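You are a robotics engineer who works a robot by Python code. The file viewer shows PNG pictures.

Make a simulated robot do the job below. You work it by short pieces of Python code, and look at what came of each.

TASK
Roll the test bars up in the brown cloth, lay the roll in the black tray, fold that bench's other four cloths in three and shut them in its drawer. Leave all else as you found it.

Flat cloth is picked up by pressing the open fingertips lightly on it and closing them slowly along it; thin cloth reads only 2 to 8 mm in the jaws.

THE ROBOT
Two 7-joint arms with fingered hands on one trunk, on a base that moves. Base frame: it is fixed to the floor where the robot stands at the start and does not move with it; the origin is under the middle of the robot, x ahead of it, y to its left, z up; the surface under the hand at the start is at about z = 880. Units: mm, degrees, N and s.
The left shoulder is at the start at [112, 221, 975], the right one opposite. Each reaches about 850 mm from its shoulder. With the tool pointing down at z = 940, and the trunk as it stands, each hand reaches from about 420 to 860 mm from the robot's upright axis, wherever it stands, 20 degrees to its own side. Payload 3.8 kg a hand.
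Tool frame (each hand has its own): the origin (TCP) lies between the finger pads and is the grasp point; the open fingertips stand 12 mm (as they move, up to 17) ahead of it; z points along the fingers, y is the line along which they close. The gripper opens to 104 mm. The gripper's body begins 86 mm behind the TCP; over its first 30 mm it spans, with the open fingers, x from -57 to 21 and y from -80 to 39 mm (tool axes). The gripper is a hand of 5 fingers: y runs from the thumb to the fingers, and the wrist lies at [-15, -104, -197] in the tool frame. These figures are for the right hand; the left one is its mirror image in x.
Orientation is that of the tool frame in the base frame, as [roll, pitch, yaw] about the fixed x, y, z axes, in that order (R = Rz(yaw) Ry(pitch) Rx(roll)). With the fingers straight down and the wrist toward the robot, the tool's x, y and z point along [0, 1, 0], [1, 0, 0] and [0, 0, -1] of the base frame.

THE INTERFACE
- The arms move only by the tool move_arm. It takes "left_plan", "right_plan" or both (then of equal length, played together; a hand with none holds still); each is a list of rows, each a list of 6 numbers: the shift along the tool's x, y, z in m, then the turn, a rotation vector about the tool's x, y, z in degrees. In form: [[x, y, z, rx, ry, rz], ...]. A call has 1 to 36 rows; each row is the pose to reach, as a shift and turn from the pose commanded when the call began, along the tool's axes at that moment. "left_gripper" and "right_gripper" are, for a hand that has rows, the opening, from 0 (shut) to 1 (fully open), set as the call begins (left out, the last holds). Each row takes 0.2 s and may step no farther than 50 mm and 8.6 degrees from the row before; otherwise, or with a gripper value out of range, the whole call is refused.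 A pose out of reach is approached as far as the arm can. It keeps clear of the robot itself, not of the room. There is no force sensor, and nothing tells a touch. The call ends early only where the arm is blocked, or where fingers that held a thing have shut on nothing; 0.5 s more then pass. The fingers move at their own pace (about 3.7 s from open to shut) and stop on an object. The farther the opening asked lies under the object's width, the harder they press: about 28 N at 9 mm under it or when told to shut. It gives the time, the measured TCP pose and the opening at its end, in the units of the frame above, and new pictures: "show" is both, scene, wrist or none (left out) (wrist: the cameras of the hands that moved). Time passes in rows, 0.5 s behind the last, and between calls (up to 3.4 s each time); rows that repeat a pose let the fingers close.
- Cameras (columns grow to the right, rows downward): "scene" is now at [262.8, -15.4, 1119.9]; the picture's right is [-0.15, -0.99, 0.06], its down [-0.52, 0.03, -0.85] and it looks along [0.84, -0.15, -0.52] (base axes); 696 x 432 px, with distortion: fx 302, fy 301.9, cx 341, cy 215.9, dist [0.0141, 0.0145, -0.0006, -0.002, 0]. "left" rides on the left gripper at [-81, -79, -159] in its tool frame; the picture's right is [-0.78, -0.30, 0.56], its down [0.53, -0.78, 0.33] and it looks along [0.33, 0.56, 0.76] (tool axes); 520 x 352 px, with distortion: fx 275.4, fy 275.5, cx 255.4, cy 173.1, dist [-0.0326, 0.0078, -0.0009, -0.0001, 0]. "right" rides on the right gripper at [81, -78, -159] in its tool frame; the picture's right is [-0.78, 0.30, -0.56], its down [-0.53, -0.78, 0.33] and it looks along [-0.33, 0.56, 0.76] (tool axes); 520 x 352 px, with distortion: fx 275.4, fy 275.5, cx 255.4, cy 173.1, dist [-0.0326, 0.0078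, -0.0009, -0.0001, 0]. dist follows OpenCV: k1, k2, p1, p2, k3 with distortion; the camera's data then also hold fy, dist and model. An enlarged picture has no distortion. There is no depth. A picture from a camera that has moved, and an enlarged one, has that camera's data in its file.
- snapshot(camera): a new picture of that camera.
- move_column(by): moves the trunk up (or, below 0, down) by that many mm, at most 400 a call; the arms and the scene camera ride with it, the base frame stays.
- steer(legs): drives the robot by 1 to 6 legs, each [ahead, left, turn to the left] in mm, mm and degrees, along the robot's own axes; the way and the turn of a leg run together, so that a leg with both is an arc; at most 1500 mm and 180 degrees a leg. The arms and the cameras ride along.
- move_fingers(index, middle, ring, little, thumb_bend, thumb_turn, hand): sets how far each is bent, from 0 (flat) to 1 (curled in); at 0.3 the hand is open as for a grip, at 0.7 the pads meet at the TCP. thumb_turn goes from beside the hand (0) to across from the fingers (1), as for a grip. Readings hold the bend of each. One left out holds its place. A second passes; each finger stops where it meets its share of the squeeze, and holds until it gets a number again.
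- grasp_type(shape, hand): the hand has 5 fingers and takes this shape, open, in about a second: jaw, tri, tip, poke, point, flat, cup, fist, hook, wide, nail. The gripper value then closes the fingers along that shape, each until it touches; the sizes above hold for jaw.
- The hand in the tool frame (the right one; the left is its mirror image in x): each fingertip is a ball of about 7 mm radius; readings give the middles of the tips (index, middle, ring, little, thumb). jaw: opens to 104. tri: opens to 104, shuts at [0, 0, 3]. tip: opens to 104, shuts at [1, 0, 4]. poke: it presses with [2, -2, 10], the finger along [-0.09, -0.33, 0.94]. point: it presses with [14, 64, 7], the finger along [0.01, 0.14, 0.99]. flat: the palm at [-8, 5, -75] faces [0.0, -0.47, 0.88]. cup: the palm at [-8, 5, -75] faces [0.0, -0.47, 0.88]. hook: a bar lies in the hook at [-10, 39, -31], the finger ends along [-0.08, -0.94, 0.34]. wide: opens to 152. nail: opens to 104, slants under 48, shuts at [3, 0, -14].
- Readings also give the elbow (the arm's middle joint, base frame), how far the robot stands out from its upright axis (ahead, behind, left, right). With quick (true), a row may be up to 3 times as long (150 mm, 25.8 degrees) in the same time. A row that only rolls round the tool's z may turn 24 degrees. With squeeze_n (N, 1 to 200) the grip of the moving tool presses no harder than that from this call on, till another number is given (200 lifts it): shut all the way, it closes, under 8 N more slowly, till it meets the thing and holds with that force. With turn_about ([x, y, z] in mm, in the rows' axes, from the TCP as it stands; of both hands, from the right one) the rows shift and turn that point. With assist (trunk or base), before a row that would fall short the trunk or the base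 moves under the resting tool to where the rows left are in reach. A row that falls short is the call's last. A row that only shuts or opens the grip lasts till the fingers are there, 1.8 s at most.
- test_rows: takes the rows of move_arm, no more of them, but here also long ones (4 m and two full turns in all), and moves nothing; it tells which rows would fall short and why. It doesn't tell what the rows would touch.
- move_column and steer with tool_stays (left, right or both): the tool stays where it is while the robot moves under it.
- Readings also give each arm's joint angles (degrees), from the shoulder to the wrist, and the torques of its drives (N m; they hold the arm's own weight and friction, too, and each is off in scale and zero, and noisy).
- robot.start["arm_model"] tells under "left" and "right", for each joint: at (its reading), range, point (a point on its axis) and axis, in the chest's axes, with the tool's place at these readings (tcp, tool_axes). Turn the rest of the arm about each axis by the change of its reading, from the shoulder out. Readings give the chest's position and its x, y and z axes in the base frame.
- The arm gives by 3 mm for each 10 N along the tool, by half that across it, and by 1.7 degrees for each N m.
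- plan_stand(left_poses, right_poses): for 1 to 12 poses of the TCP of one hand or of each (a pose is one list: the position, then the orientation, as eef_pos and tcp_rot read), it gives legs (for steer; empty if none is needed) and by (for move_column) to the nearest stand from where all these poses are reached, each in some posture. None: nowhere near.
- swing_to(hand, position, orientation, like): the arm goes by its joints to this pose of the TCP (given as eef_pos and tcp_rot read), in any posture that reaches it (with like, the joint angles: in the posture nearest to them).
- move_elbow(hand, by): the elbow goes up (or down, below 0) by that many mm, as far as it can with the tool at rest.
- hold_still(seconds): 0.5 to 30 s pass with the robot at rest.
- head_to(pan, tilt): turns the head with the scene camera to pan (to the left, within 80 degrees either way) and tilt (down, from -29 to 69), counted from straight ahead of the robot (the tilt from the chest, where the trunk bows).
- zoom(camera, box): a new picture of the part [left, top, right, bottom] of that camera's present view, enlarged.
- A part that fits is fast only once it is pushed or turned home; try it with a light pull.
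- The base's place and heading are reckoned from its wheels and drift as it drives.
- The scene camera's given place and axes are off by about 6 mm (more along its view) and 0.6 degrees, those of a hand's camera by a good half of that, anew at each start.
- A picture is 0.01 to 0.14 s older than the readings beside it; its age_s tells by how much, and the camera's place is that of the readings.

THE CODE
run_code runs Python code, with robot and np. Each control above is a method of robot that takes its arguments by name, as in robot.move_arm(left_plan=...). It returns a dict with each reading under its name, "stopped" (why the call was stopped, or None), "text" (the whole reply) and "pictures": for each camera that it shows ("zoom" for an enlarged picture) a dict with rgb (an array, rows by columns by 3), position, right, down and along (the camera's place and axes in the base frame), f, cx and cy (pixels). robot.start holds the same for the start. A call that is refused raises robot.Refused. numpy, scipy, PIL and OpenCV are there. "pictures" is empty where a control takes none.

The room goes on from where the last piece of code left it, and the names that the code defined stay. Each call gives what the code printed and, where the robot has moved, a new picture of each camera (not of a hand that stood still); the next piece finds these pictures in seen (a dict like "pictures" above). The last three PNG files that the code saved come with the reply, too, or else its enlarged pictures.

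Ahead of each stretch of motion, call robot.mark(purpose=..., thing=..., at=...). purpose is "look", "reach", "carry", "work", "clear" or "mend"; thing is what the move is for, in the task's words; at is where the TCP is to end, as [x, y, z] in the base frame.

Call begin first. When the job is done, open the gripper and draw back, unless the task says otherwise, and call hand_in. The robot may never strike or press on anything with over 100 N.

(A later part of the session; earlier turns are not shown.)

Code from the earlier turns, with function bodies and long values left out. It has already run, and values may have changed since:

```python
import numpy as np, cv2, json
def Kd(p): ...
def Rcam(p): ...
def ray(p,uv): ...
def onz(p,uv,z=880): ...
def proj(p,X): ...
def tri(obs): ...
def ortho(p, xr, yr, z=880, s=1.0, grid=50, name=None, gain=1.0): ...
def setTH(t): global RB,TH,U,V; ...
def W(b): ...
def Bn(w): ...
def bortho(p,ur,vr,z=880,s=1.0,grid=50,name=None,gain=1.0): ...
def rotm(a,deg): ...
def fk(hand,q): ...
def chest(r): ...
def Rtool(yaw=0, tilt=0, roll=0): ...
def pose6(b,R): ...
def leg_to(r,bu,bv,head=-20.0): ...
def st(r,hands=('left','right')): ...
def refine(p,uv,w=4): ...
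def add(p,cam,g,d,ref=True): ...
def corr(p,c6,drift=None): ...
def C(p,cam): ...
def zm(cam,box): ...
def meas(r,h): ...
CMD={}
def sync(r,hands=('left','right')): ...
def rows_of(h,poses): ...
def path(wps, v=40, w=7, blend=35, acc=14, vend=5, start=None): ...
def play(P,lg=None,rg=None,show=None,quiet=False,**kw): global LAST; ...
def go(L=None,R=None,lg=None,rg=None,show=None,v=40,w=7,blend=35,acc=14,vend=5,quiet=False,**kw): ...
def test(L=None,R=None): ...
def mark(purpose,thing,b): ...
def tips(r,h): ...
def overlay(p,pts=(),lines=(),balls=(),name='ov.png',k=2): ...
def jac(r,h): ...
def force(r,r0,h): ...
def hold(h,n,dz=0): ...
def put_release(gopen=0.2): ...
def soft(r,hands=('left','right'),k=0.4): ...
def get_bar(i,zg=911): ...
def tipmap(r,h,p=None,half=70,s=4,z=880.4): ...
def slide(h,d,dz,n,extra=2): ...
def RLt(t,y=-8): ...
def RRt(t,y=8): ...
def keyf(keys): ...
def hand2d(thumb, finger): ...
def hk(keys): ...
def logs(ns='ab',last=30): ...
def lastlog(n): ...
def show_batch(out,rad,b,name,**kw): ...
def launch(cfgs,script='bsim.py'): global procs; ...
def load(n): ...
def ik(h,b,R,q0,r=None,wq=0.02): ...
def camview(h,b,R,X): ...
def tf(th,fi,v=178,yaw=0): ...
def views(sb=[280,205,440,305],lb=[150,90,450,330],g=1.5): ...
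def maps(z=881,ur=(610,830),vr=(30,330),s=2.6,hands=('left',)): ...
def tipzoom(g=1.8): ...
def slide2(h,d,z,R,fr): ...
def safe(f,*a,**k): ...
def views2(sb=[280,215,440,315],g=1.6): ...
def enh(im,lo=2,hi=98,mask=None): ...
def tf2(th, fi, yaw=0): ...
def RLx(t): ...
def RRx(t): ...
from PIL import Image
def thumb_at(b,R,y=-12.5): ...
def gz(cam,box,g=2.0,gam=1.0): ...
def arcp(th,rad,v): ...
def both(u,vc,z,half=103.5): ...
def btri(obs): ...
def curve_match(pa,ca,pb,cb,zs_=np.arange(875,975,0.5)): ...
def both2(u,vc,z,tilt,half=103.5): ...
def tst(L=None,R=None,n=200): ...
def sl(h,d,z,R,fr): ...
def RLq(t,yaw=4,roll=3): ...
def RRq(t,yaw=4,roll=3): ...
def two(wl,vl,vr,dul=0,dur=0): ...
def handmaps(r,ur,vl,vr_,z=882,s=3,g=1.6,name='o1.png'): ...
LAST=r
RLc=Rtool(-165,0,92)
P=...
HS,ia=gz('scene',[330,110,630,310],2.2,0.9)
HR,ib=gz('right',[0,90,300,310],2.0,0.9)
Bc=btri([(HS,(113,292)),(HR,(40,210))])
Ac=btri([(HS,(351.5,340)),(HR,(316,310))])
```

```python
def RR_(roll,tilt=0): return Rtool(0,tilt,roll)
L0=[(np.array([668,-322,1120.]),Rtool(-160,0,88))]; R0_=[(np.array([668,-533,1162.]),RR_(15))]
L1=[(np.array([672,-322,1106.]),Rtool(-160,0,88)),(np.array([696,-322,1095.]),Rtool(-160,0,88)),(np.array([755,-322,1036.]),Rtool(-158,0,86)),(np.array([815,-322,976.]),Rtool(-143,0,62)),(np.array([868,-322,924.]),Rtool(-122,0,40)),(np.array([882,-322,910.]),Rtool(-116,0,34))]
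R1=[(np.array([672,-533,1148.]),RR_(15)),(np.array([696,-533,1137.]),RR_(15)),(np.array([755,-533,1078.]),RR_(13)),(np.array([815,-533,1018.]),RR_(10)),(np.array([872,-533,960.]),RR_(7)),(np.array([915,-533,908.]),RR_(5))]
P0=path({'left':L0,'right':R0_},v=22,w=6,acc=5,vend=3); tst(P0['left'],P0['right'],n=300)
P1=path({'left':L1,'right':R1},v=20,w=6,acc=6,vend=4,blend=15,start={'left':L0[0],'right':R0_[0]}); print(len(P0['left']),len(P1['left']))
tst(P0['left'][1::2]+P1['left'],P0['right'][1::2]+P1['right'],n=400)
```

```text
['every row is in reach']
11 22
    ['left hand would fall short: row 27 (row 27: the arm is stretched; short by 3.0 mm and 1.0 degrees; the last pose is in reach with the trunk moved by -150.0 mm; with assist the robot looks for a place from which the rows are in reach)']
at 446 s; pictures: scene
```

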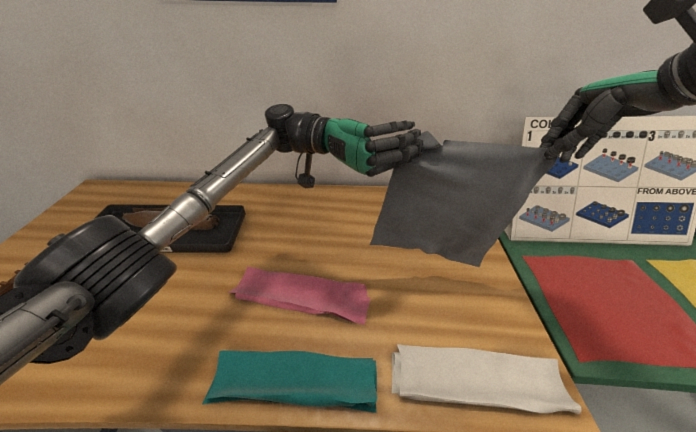

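```python
mark('carry','grey cloth',[915,-533,908])
r=safe(play,P0)
for h in('left','right'): print(h,r[h+'_opening'],np.array(r[h+'_fingertips']).round(0).tolist())
HS,ia=gz('scene',[350,170,680,380],2.0,0.9); Image.fromarray(ia).resize((1392,868),Image.LANCZOS).save('o1.png')
HR,ib=gz('right',[0,100,320,330],2.0,0.9); Image.fromarray(ib).resize((1040,706),Image.LANCZOS).save('o2.png')
```

```text
left t 448.1 at [ 665.1 -325.7 1122.1] err [-2.9 -3.7  2.1] rot err [-0.3 -0.2 -0.3] open 0.0 q [40, 27, -44, 96, 127, -66, -161]
right t 448.1 at [ 665.4 -533.4 1161.7] err [-2.6 -0.4 -0.3] rot err [-0.1 -0.3 -0.1] open 0.0 q [135, 95, -117, 127, 86, -66, 40]
left 0.0 [[-6.0, 3.0, 3.0], [12.0, 3.0, 6.0], [28.0, 0.0, 0.0], [42.0, 1.0, -12.0], [4.0, -6.0, 3.0]]
right 0.0 [[8.0, 6.0, 5.0], [-12.0, 2.0, 4.0], [-27.0, -1.0, 1.0], [-43.0, 2.0, -12.0], [0.0, -3.0, 2.0]]
at 448 s; pictures: scene, right, left, o1.png, o2.png
```

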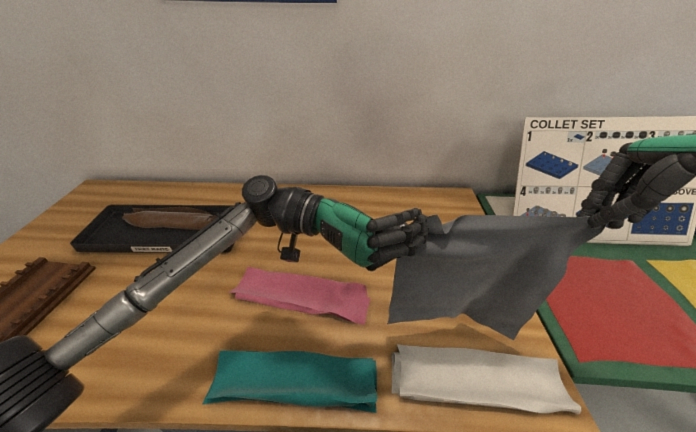

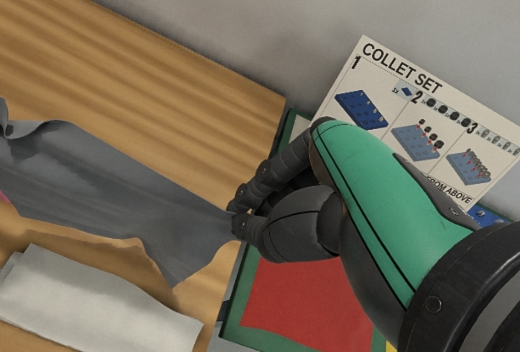

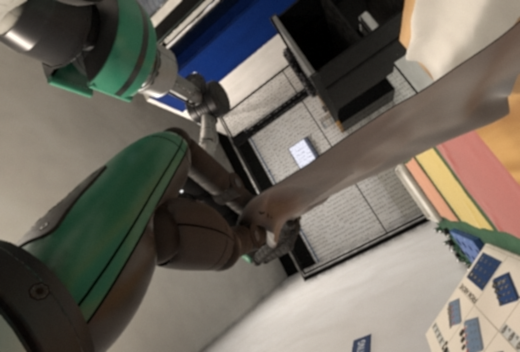

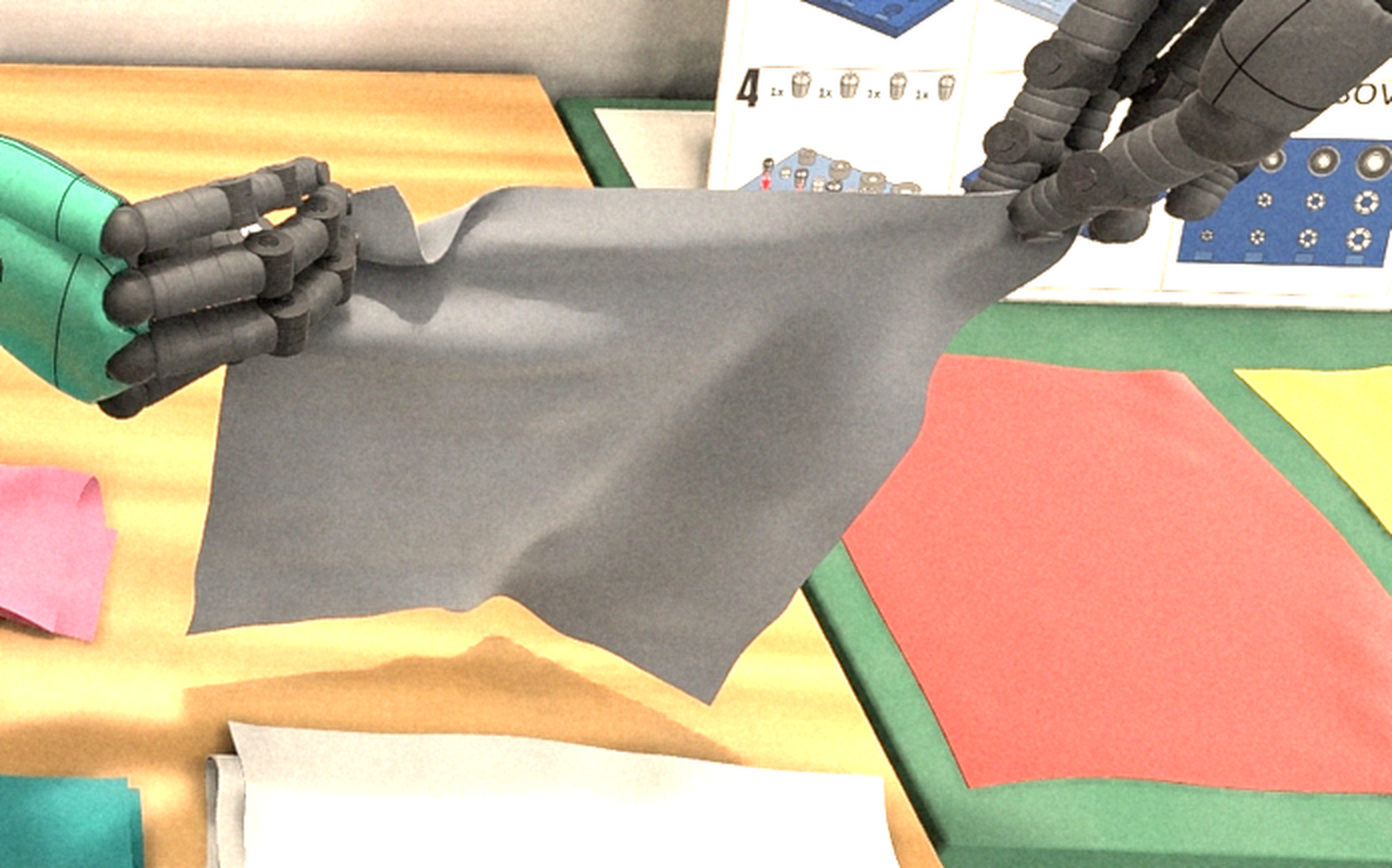

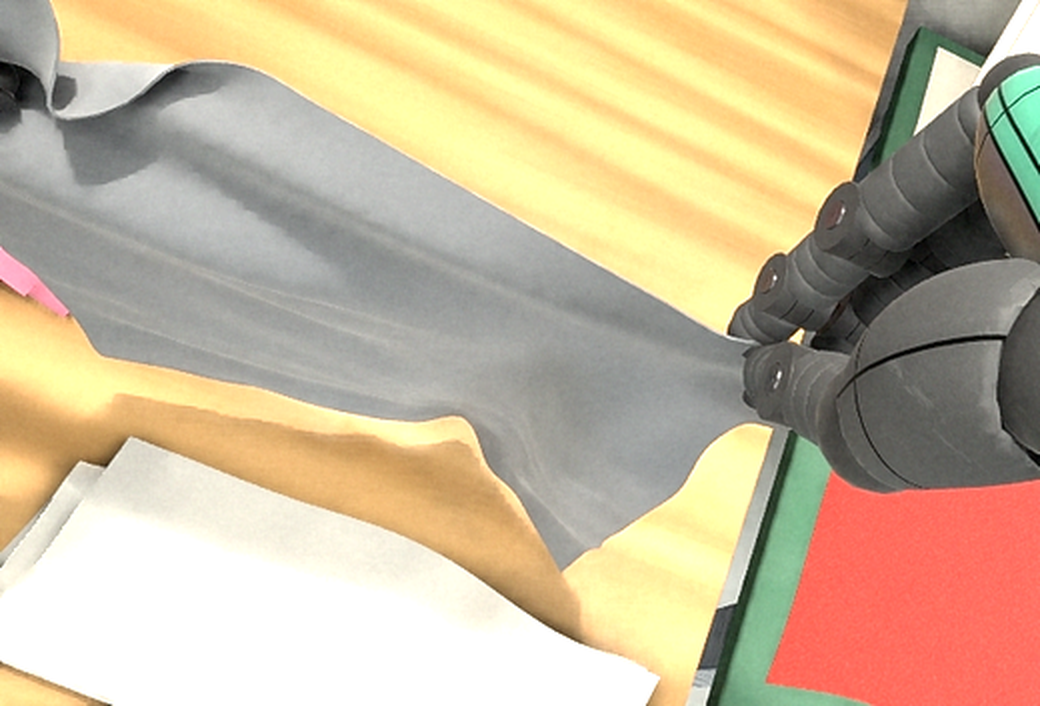

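```python
print('B',btri([(HS,(93.5,317)),(HR,(51.5,177.5))]),'A',btri([(HS,(355,352.5)),(HR,(281,285))]),'mid',btri([(HS,(250,298)),(HR,(232,209))]))
print('white far corners',Bn(onz(HS,(115,361),890)).round(),Bn(onz(HS,(441,388),890)).round())
```

```text
B (array([ 649.7, -296. ,  912.3]), ([0.4, 0.4],)) A (array([ 638.9, -514.8,  902.1]), ([0.8, 0.8],)) mid (array([ 685.8, -439.9,  900.8]), ([0.0, 0.0],))
white far corners [ 623. -315.  890.] [ 619. -581.  890.]
at 448 s; pictures: none, as the robot has not moved
```

```python
L1=[(np.array([676,-321,1097.]),Rtool(-160,0,88)),(np.array([704,-321,1083.]),Rtool(-160,0,88)),(np.array([760,-321,1032.]),Rtool(-157,0,85)),(np.array([818,-321,974.]),Rtool(-141,0,61)),(np.array([866,-321,926.]),Rtool(-119,0,43)),(np.array([880,-321,912.]),Rtool(-110,0,38))]
R1=[(np.array([676,-534,1143.]),RR_(15)),(np.array([704,-534,1129.]),RR_(15)),(np.array([760,-534,1076.]),RR_(13)),(np.array([818,-534,1018.]),RR_(10)),(np.array([874,-534,960.]),RR_(7)),(np.array([914,-534,910.]),RR_(5))]
P1=path({'left':L1,'right':R1},v=20,w=6,acc=6,vend=4,blend=15)
if tst(P1['left'],P1['right'],n=400):
    r=safe(play,P1)
    for h in('left','right'): print(h,r[h+'_opening'],np.array(r[h+'_fingertips']).round(0).tolist())
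    HS,ia=gz('scene',[340,190,580,360],2.0,0.9); Image.fromarray(ia).resize((1392,868),Image.LANCZOS).save('o1.png')
    Image.fromarray(bortho(HS,(600,980),(-620,-240),z=882,s=2.2,grid=20,gain=1.8)).save('o2.png')
```

```text
['every row is in reach']
left t 453.2 at [ 877.4 -325.7  913.7] err [-2.6 -4.7  1.7] rot err [-0.5 -0.2 -0.4] open 0.0 q [62, 2, -61, 40, 92, -46, -110]
right t 453.2 at [ 911.5 -531.8  910.2] err [-2.5  2.2  0.2] rot err [0.4 0.2 0.3] open 0.0 q [88, 39, -116, 57, 93, -28, 25]
left 0.0 [[-5.0, 7.0, 6.0], [12.0, 5.0, 5.0], [28.0, 0.0, 0.0], [42.0, 1.0, -12.0], [3.0, -3.0, 3.0]]
right 0.0 [[8.0, 6.0, 5.0], [-10.0, 1.0, 3.0], [-27.0, -1.0, 1.0], [-43.0, 2.0, -12.0], [0.0, -3.0, 2.0]]
at 453 s; pictures: scene, right, left, o1.png, o2.png
```

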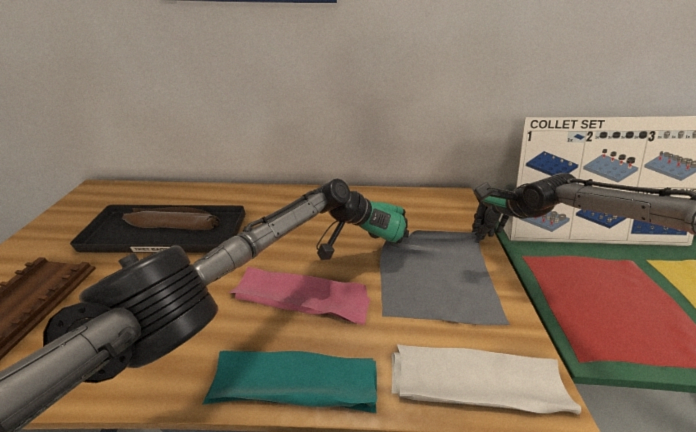

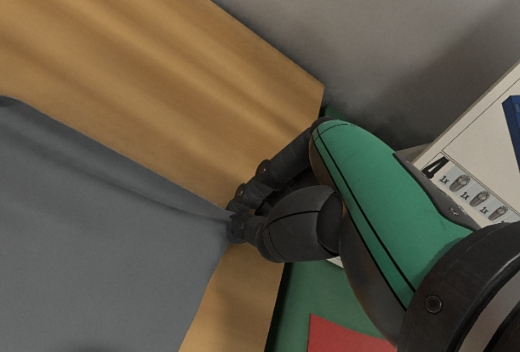

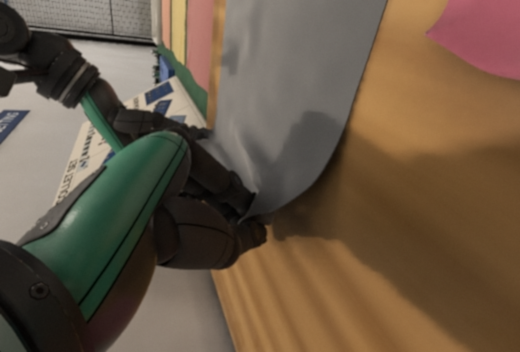

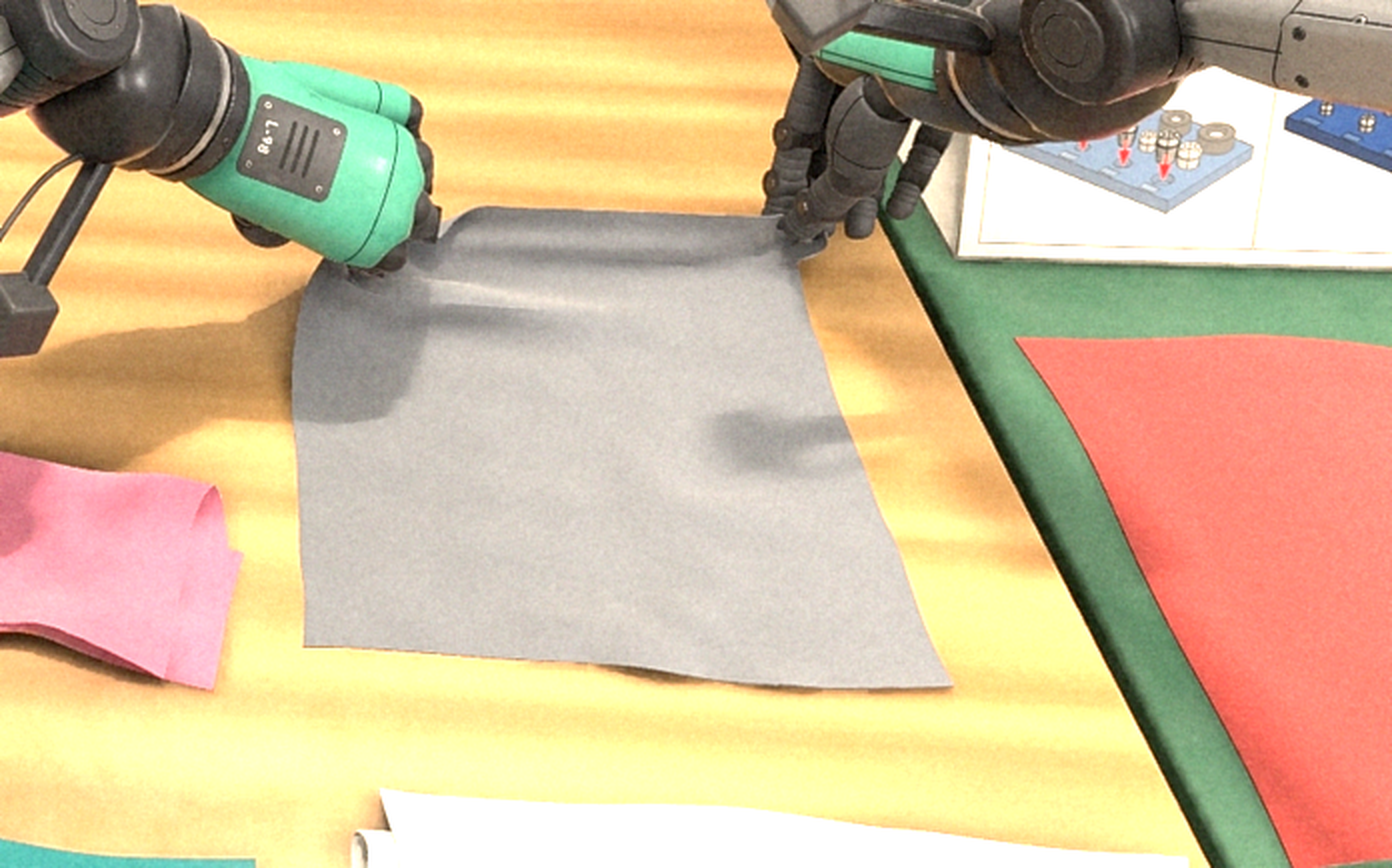

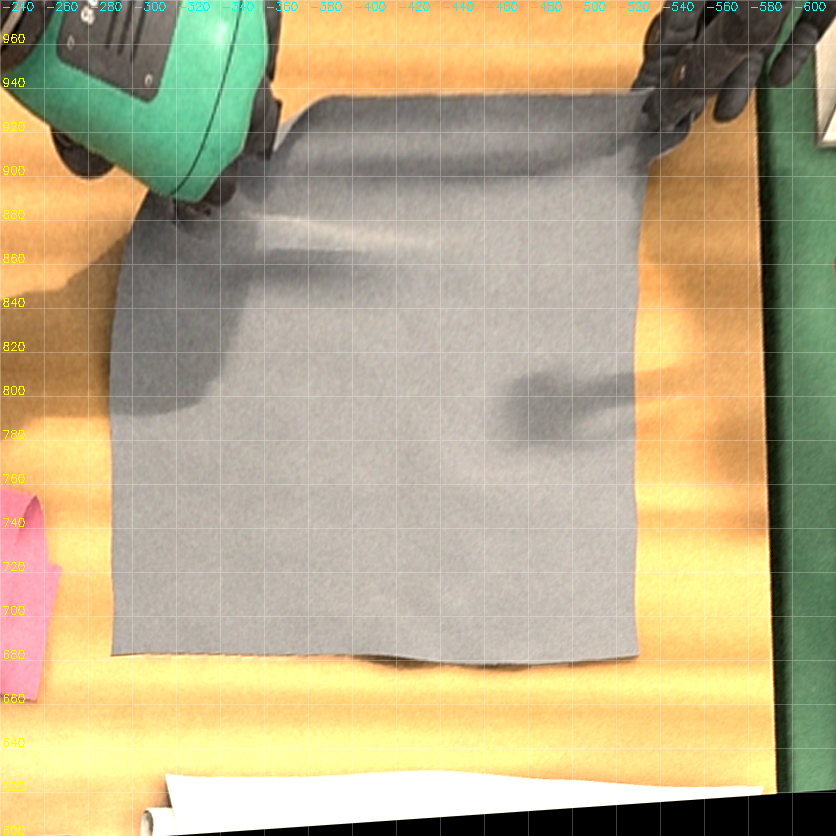

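```python
pl,Rl=CMD['left']; pr,Rr_=CMD['right']
mark('clear','grey cloth',[945,-545,935])
Pl=[(pl+np.array(d,float),Rl) for d in([0,-2,0],[2,2,2],[5,14,4],[7,30,8],[7,46,16],[4,56,30])]
Pr=[(pr+np.array(d,float),Rr_) for d in([3,2,-2],[12,0,-5],[26,-3,-7],[38,-7,-6],[44,-11,6],[42,-13,24])]
if tst(Pl,Pr,n=300):
    r=safe(play,{'left':Pl,'right':Pr},lg=0.43,rg=0.42)
    HS,ia=gz('scene',[340,190,580,360],2.0,0.9); Image.fromarray(ia).resize((1392,868),Image.LANCZOS).save('o1.png')
    Image.fromarray(bortho(HS,(600,1000),(-620,-240),z=882,s=2.2,grid=20,gain=1.8)).save('o2.png')
```

```text
['every row is in reach']
left t 455.0 at [ 882.2 -267.1  942.9] err [-1.8 -2.1  0.9] rot err [-0.1 -0.2 -0.2] open 44.3 q [63, 13, -62, 52, 95, -50, -107]
right t 455.0 at [ 954.1 -548.3  934.1] err [-1.9 -1.3  0.1] rot err [0.2 0.  0.2] open 42.8 q [83, 29, -104, 34, 104, -36, 4]
at 455 s; pictures: scene, right, left, o1.png, o2.png
```

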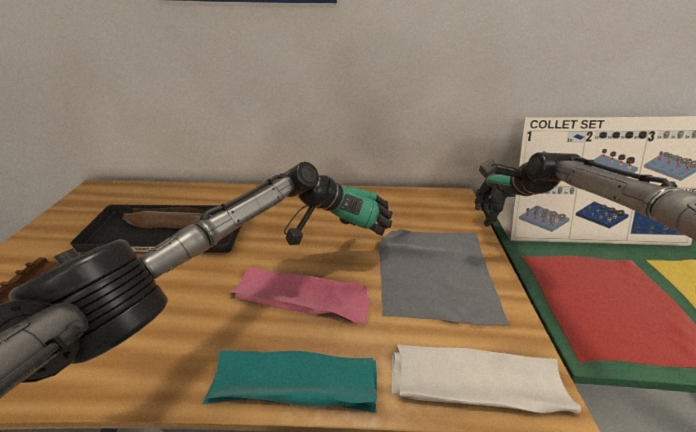

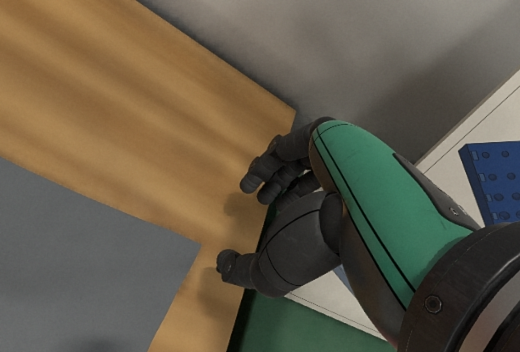

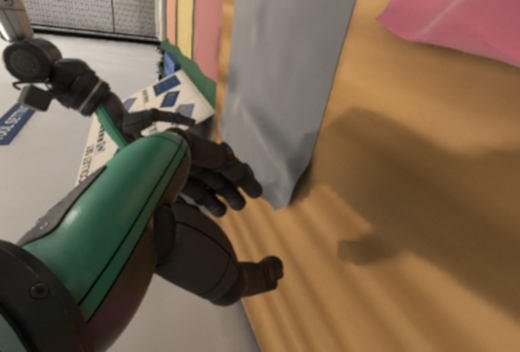

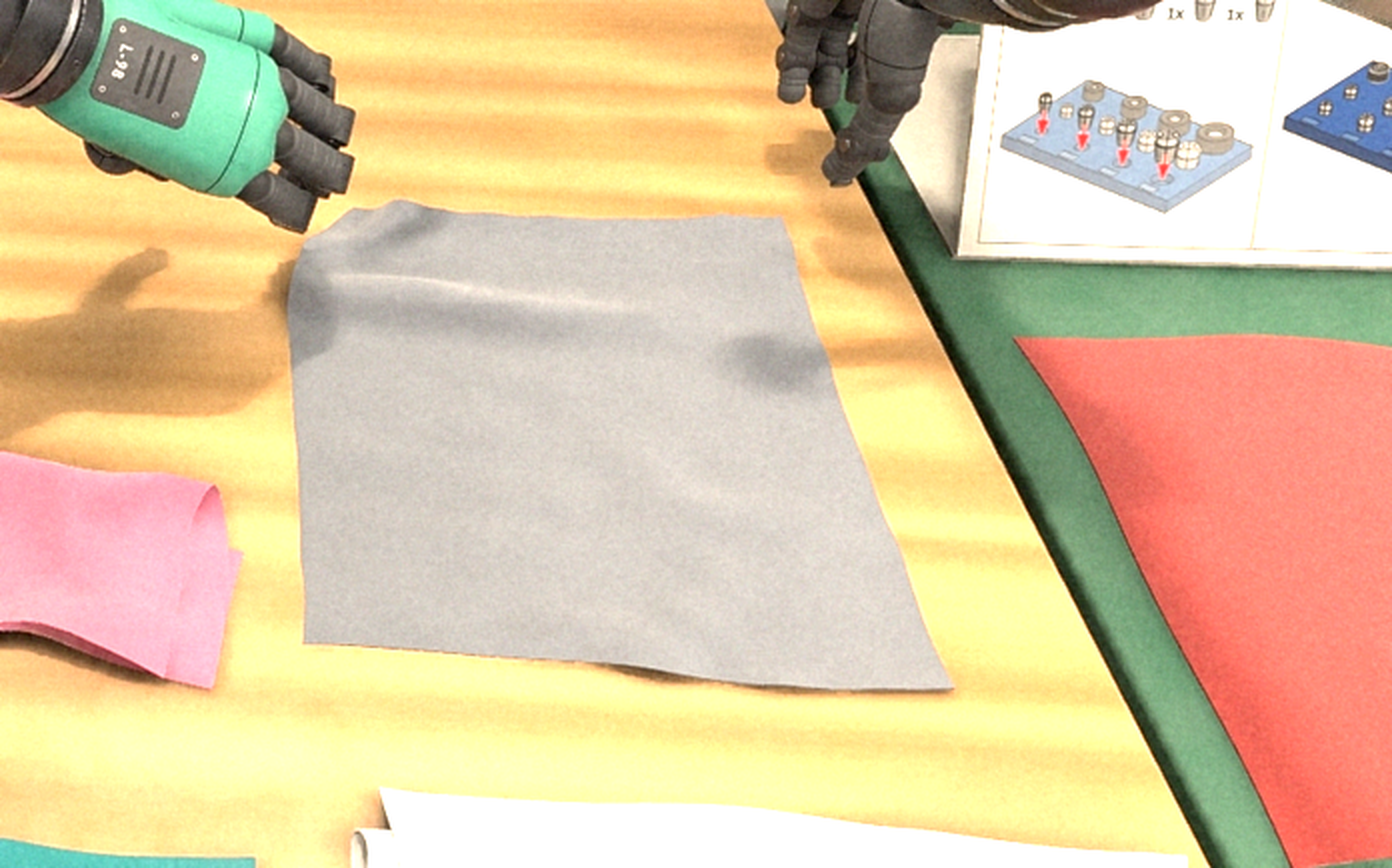

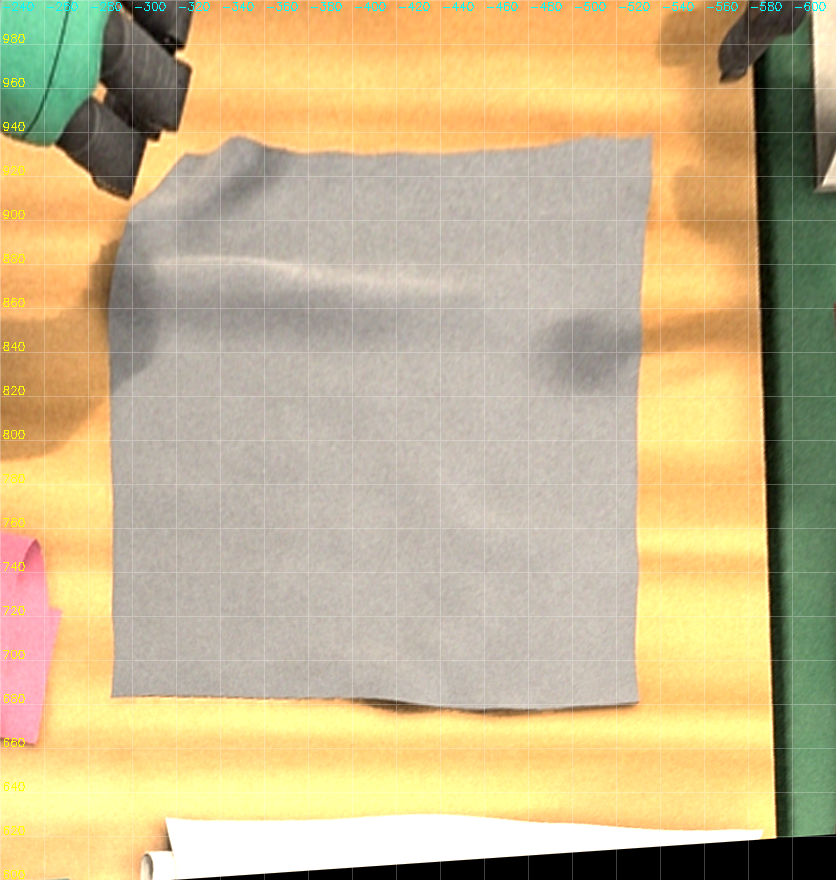

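```python
RLg=RLq(1,yaw=9); RRg=RRq(1,yaw=9)
pl=np.array([855,-309,893.6]); pr=np.array([855,-510,893.0])
L_=[(np.array([845,-285,965.]),Rtool(-60,0,14)),(pl+[0,0,32],RLg),(pl,RLg)]; R_=[(np.array([900,-535,950.]),RRq(1,yaw=5)),(pr+[0,0,32],RRg),(pr,RRg)]
P=path({'left':L_,'right':R_},v=24,w=8.2,acc=12,vend=3,blend=[30,14]); print(len(P['left']))
if tst(P['left'],P['right'],n=300):
    mark('reach','grey cloth',pr)
    r=safe(play,P)
    for h in('left','right'): print(h,r[h+'_opening'],tips(r,h).round(1).tolist())
    handmaps(r,(780,960),(-440,-270),(-560,-390),g=1.6)
```

```text
17
    ['every row is in reach']
left t 458.8 at [ 853.  -311.9  897.6] err [-2.  -2.9  4. ] rot err [-0.3 -0.2  0. ] open 45.0 q [61, 1, -72, 56, 29, -56, 51]
right t 458.8 at [ 852.9 -510.3  895.2] err [-2.1 -0.3  2.2] rot err [-0.1 -0.3  0.2] open 42.8 q [90, 48, -120, 76, 75, -24, 37]
left 45.0 [[881.6, -322.4, 894.8], [883.7, -305.8, 893.8], [886.0, -290.3, 896.8], [891.2, -274.2, 907.8], [824.1, -307.2, 893.7]]
right 42.8 [[881.2, -499.8, 892.4], [883.0, -516.5, 892.3], [886.0, -532.2, 894.1], [890.2, -547.7, 905.6], [823.7, -514.9, 891.9]]
at 459 s; pictures: scene, right, left, o1.png
```

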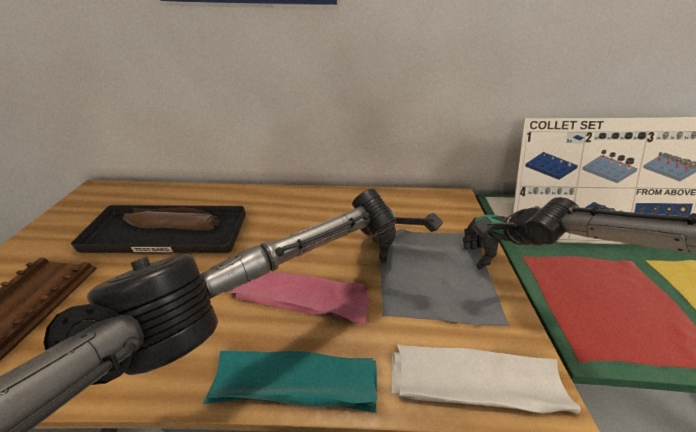

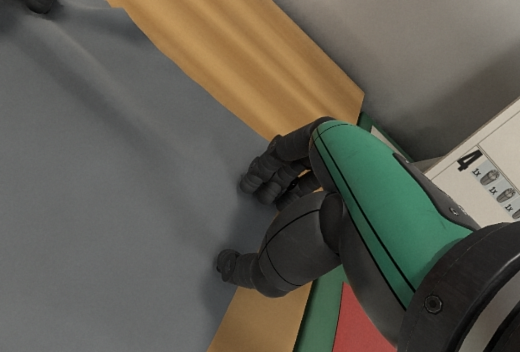

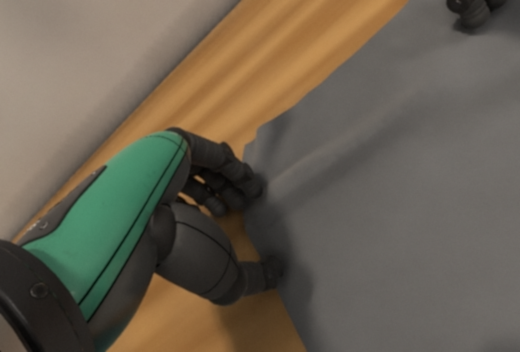

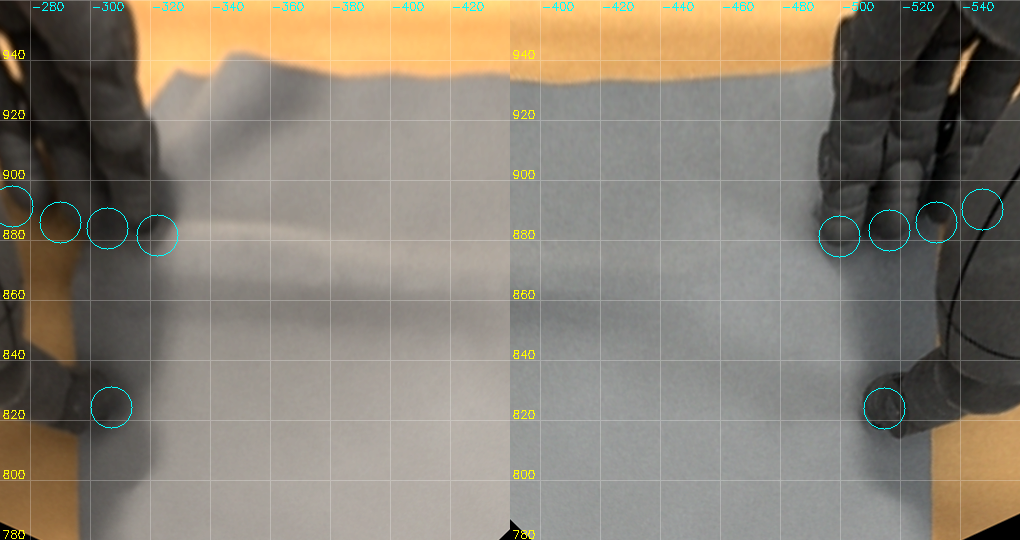

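```python
mark('work','grey cloth',[702,-511,905])
fr=[0.28,0.42,0.56,0.7,0.85,1.0,1.0]
r=safe(play,{'left':sl('left',-20,894.8,RLg,fr),'right':sl('right',-20,893.0,RRg,fr)},lg=0,rg=0,squeeze_n=10)
for h in('left','right'): print(h,r[h+'_opening'],np.array(r[h+'_fingertips']).round(0).tolist())
tipzoom(2.0)
zs,ia=gz('scene',[350,200,550,335],2.0); Image.fromarray(ia).save('o2.png')
```

```text
left t 460.7 at [ 833.2 -311.2  898.1] err [-1.8 -2.2  3.3] rot err [-0.2 -0.2  0. ] open 0.0 q [60, 4, -72, 63, 27, -60, 54]
right t 460.7 at [ 833.7 -509.9  895.3] err [-1.3  0.1  2.3] rot err [-0.  -0.5  0.2] open 0.0 q [91, 52, -120, 82, 67, -24, 43]
left 0.0 [[-6.0, 5.0, 5.0], [11.0, 4.0, 4.0], [28.0, 3.0, 1.0], [43.0, 4.0, -12.0], [0.0, -11.0, 4.0]]
right 0.0 [[6.0, 1.0, 4.0], [-12.0, 3.0, 4.0], [-27.0, 2.0, -0.0], [-43.0, 3.0, -12.0], [-0.0, -12.0, 3.0]]
at 461 s; pictures: scene, right, left, o1.png, o2.png
```

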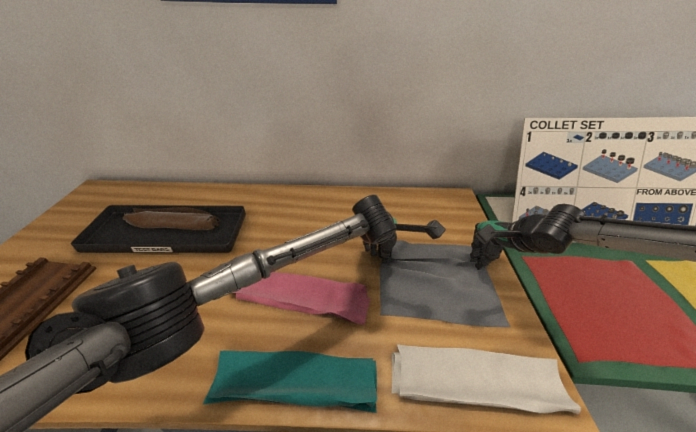

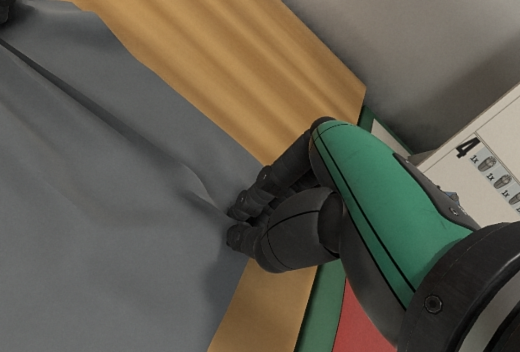

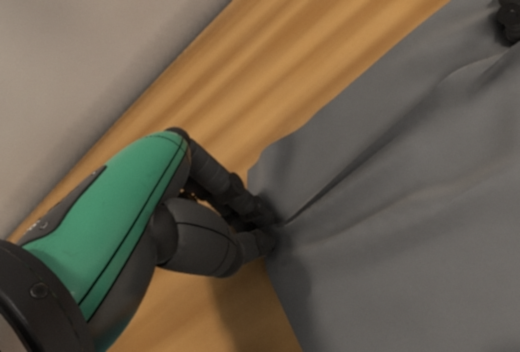

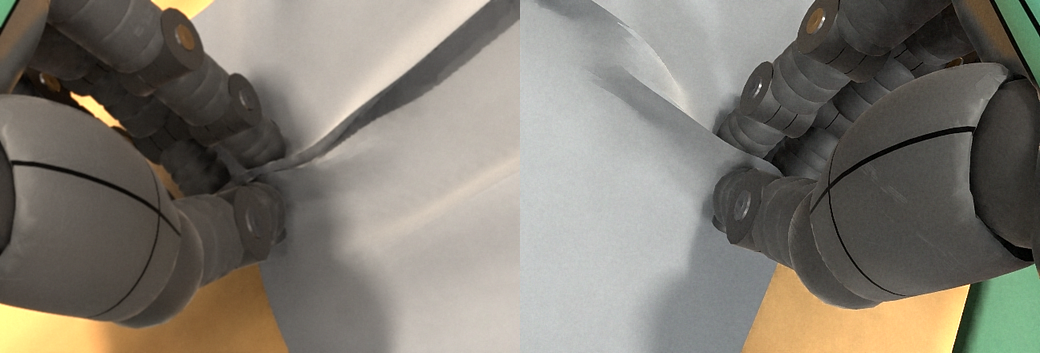

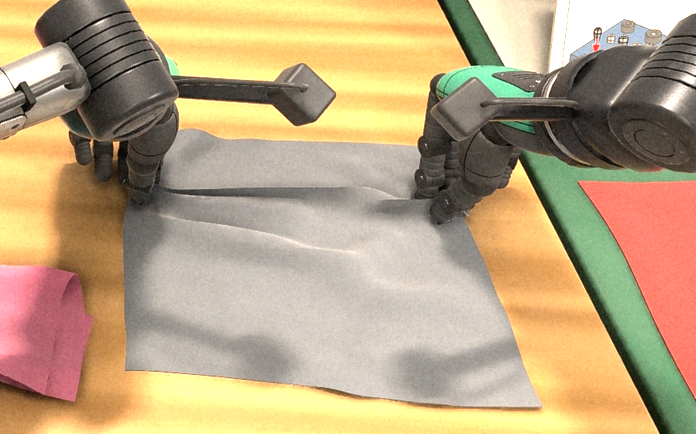

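```python
def twog(wl,vl,vr,dul=0,dur=0,yaw=9):
    return [(np.array([u+dul,vl,z]),RLq(t,yaw)) for u,z,t in wl],[(np.array([u+dur,vr,z]),RRq(t,yaw)) for u,z,t in wl]
L_,R_=twog([(831,918,1),(806,948,5)],-307.5,-510.5)
r=safe(go,L=L_,R=R_,v=16,w=4,acc=7,vend=9,blend=18)
for h in('left','right'): print(h,r[h+'_opening'],np.array(r[h+'_fingertips']).round(0).tolist())
zs,ia=gz('scene',[350,200,550,335],2.0); Image.fromarray(ia).save('o2.png')
```

```text
left t 463.1 at [ 804.2 -309.3  948.4] err [-1.8 -1.8  0.4] rot err [ 0.1 -0.1 -0.1] open 0.0 q [60, 11, -72, 81, 23, -69, 61]
right t 463.1 at [ 804.6 -510.9  948.6] err [-1.4 -0.4  0.6] rot err [ 0.2 -0.2  0.3] open 0.0 q [96, 63, -117, 98, 57, -30, 50]
left 0.0 [[-8.0, 3.0, 4.0], [11.0, 1.0, 4.0], [27.0, 0.0, -0.0], [42.0, 0.0, -13.0], [-1.0, -11.0, 4.0]]
right 0.0 [[7.0, 2.0, 4.0], [-10.0, -0.0, 4.0], [-27.0, -0.0, -1.0], [-43.0, 1.0, -12.0], [-0.0, -10.0, 5.0]]
at 463 s; pictures: scene, right, left, o2.png
```

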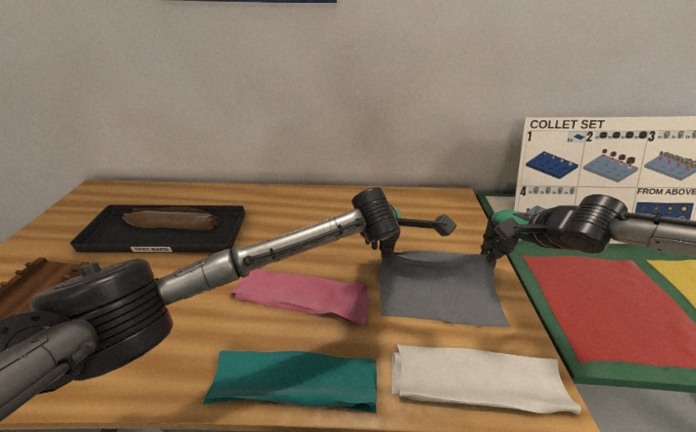

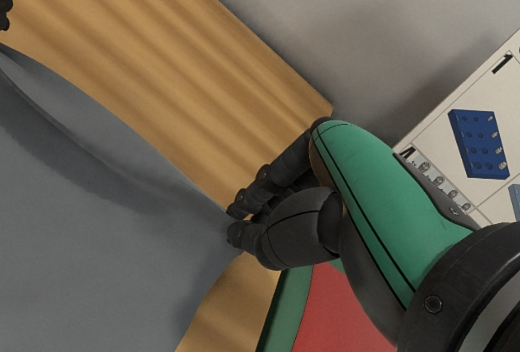

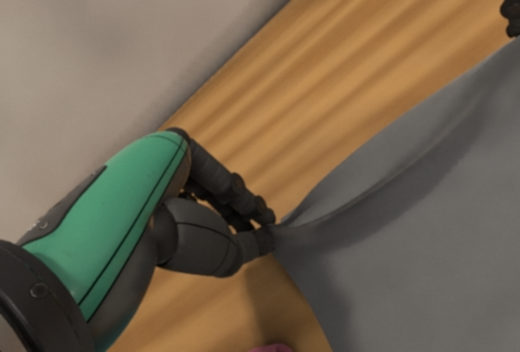

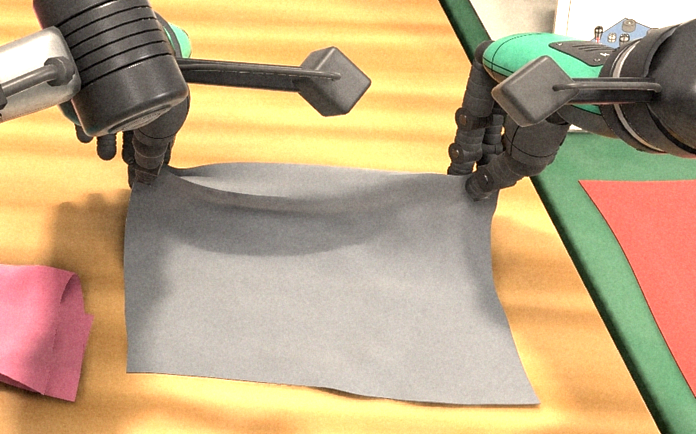

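```python
L_,R_=twog([(770,962,10),(728,950,15),(701,926,19),(697,905.5,20)],-304.5,-513)
P=path({'left':L_,'right':R_},v=19,w=4,acc=9,vend=4,blend=18)
if tst(P['left'],P['right']):
    r=safe(play,P)
    handmaps(r,(640,820),(-450,-270),(-560,-380),g=1.7)
    zs,ia=gz('scene',[350,235,560,366],2.0); Image.fromarray(ia).save('o2.png')
```

```text
['every row is in reach']
left t 465.4 at [ 694.6 -306.8  907.5] err [-2.4 -2.3  2. ] rot err [ 0.   0.1 -0.2] open 0.0 q [47, 21, -84, 106, -8, -74, 83]
right t 465.4 at [ 694.6 -514.1  905.2] err [-2.4 -1.1 -0.3] rot err [-0.2 -0.  -0.1] open 0.0 q [73, 82, -111, 121, -14, -30, 102]
at 465 s; pictures: scene, right, left, o1.png, o2.png
```

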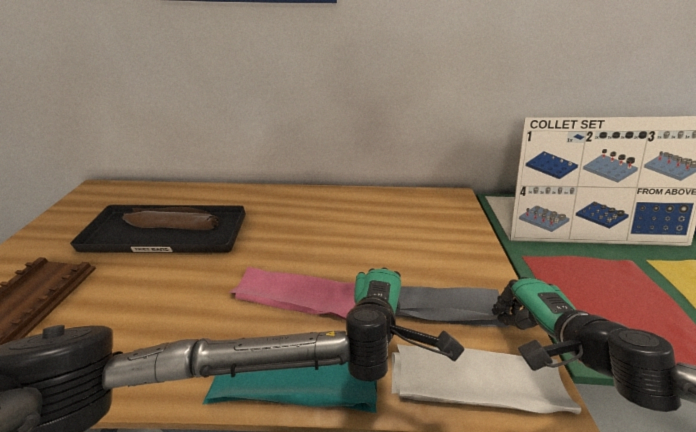

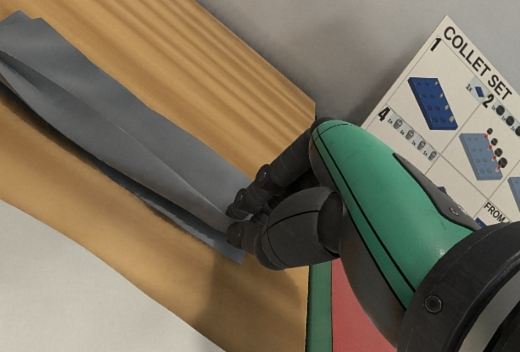

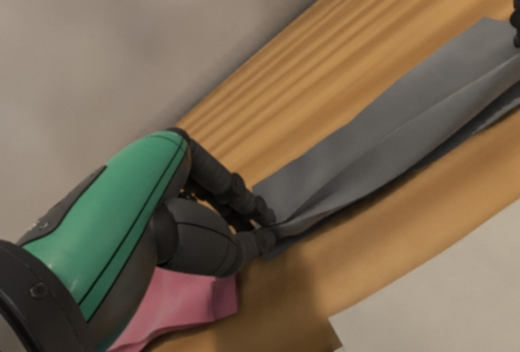

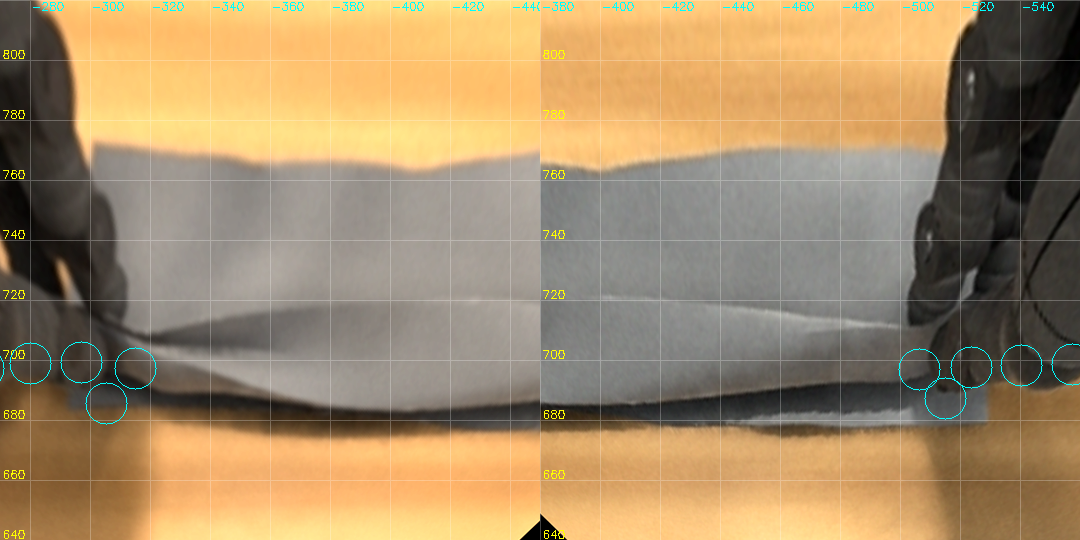

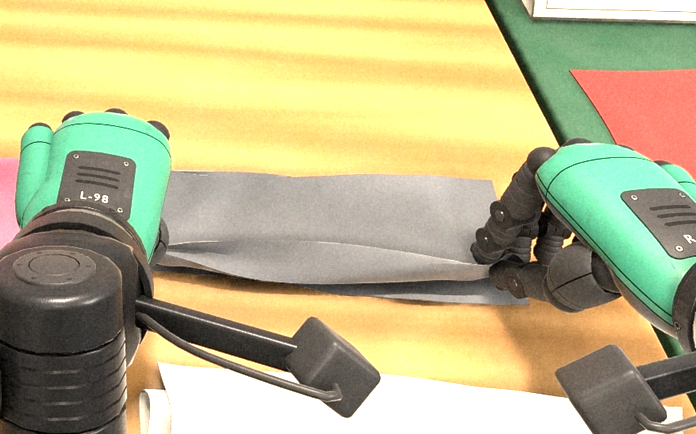

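```python
mark('clear','grey cloth',[700,-440,990])
r=safe(play,{'left':sl('left',1,906,RLq(20,9),[0.8,1.0]),'right':sl('right',-1,906,RRq(20,9),[0.8,1.0])},lg=0.3,rg=0.36,quiet=True)
L_=[(CMD['left'][0]+[0,0,36],RLq(20,9)),(np.array([690,-130,1000.]),RLq(20))]; R_=[(CMD['right'][0]+[0,0,36],RRq(20,9)),(np.array([720,-470,990.]),RRq(8))]
P=path({'left':L_,'right':R_},v=38,w=6,acc=14,vend=10,blend=14)
if tst(P['left'],P['right']): r=safe(play,P)
zs,ia=gz('scene',[350,245,560,376],2.0); Image.fromarray(ia).save('o2.png')
p=C(robot.snapshot(camera='scene')['pictures']['scene'],'scene')
Image.fromarray(bortho(p,(480,840),(-620,60),z=886,s=1.8,grid=50,gain=1.4)).save('o1.png')
```

```text
['every row is in reach']
left t 468.9 at [ 688.  -132.4 1000.9] err [-2.  -2.4  0.9] rot err [-0.1 -0.1 -0.3] open 30.7 q [50, 56, -73, 134, 6, -73, 79]
right t 468.9 at [ 717.9 -470.7  990. ] err [-2.1 -0.7  0. ] rot err [ 0.2 -0.2  0.1] open 39.1 q [94, 76, -111, 125, 36, -47, 71]
at 469 s; pictures: scene, right, left, o2.png, o1.png
```

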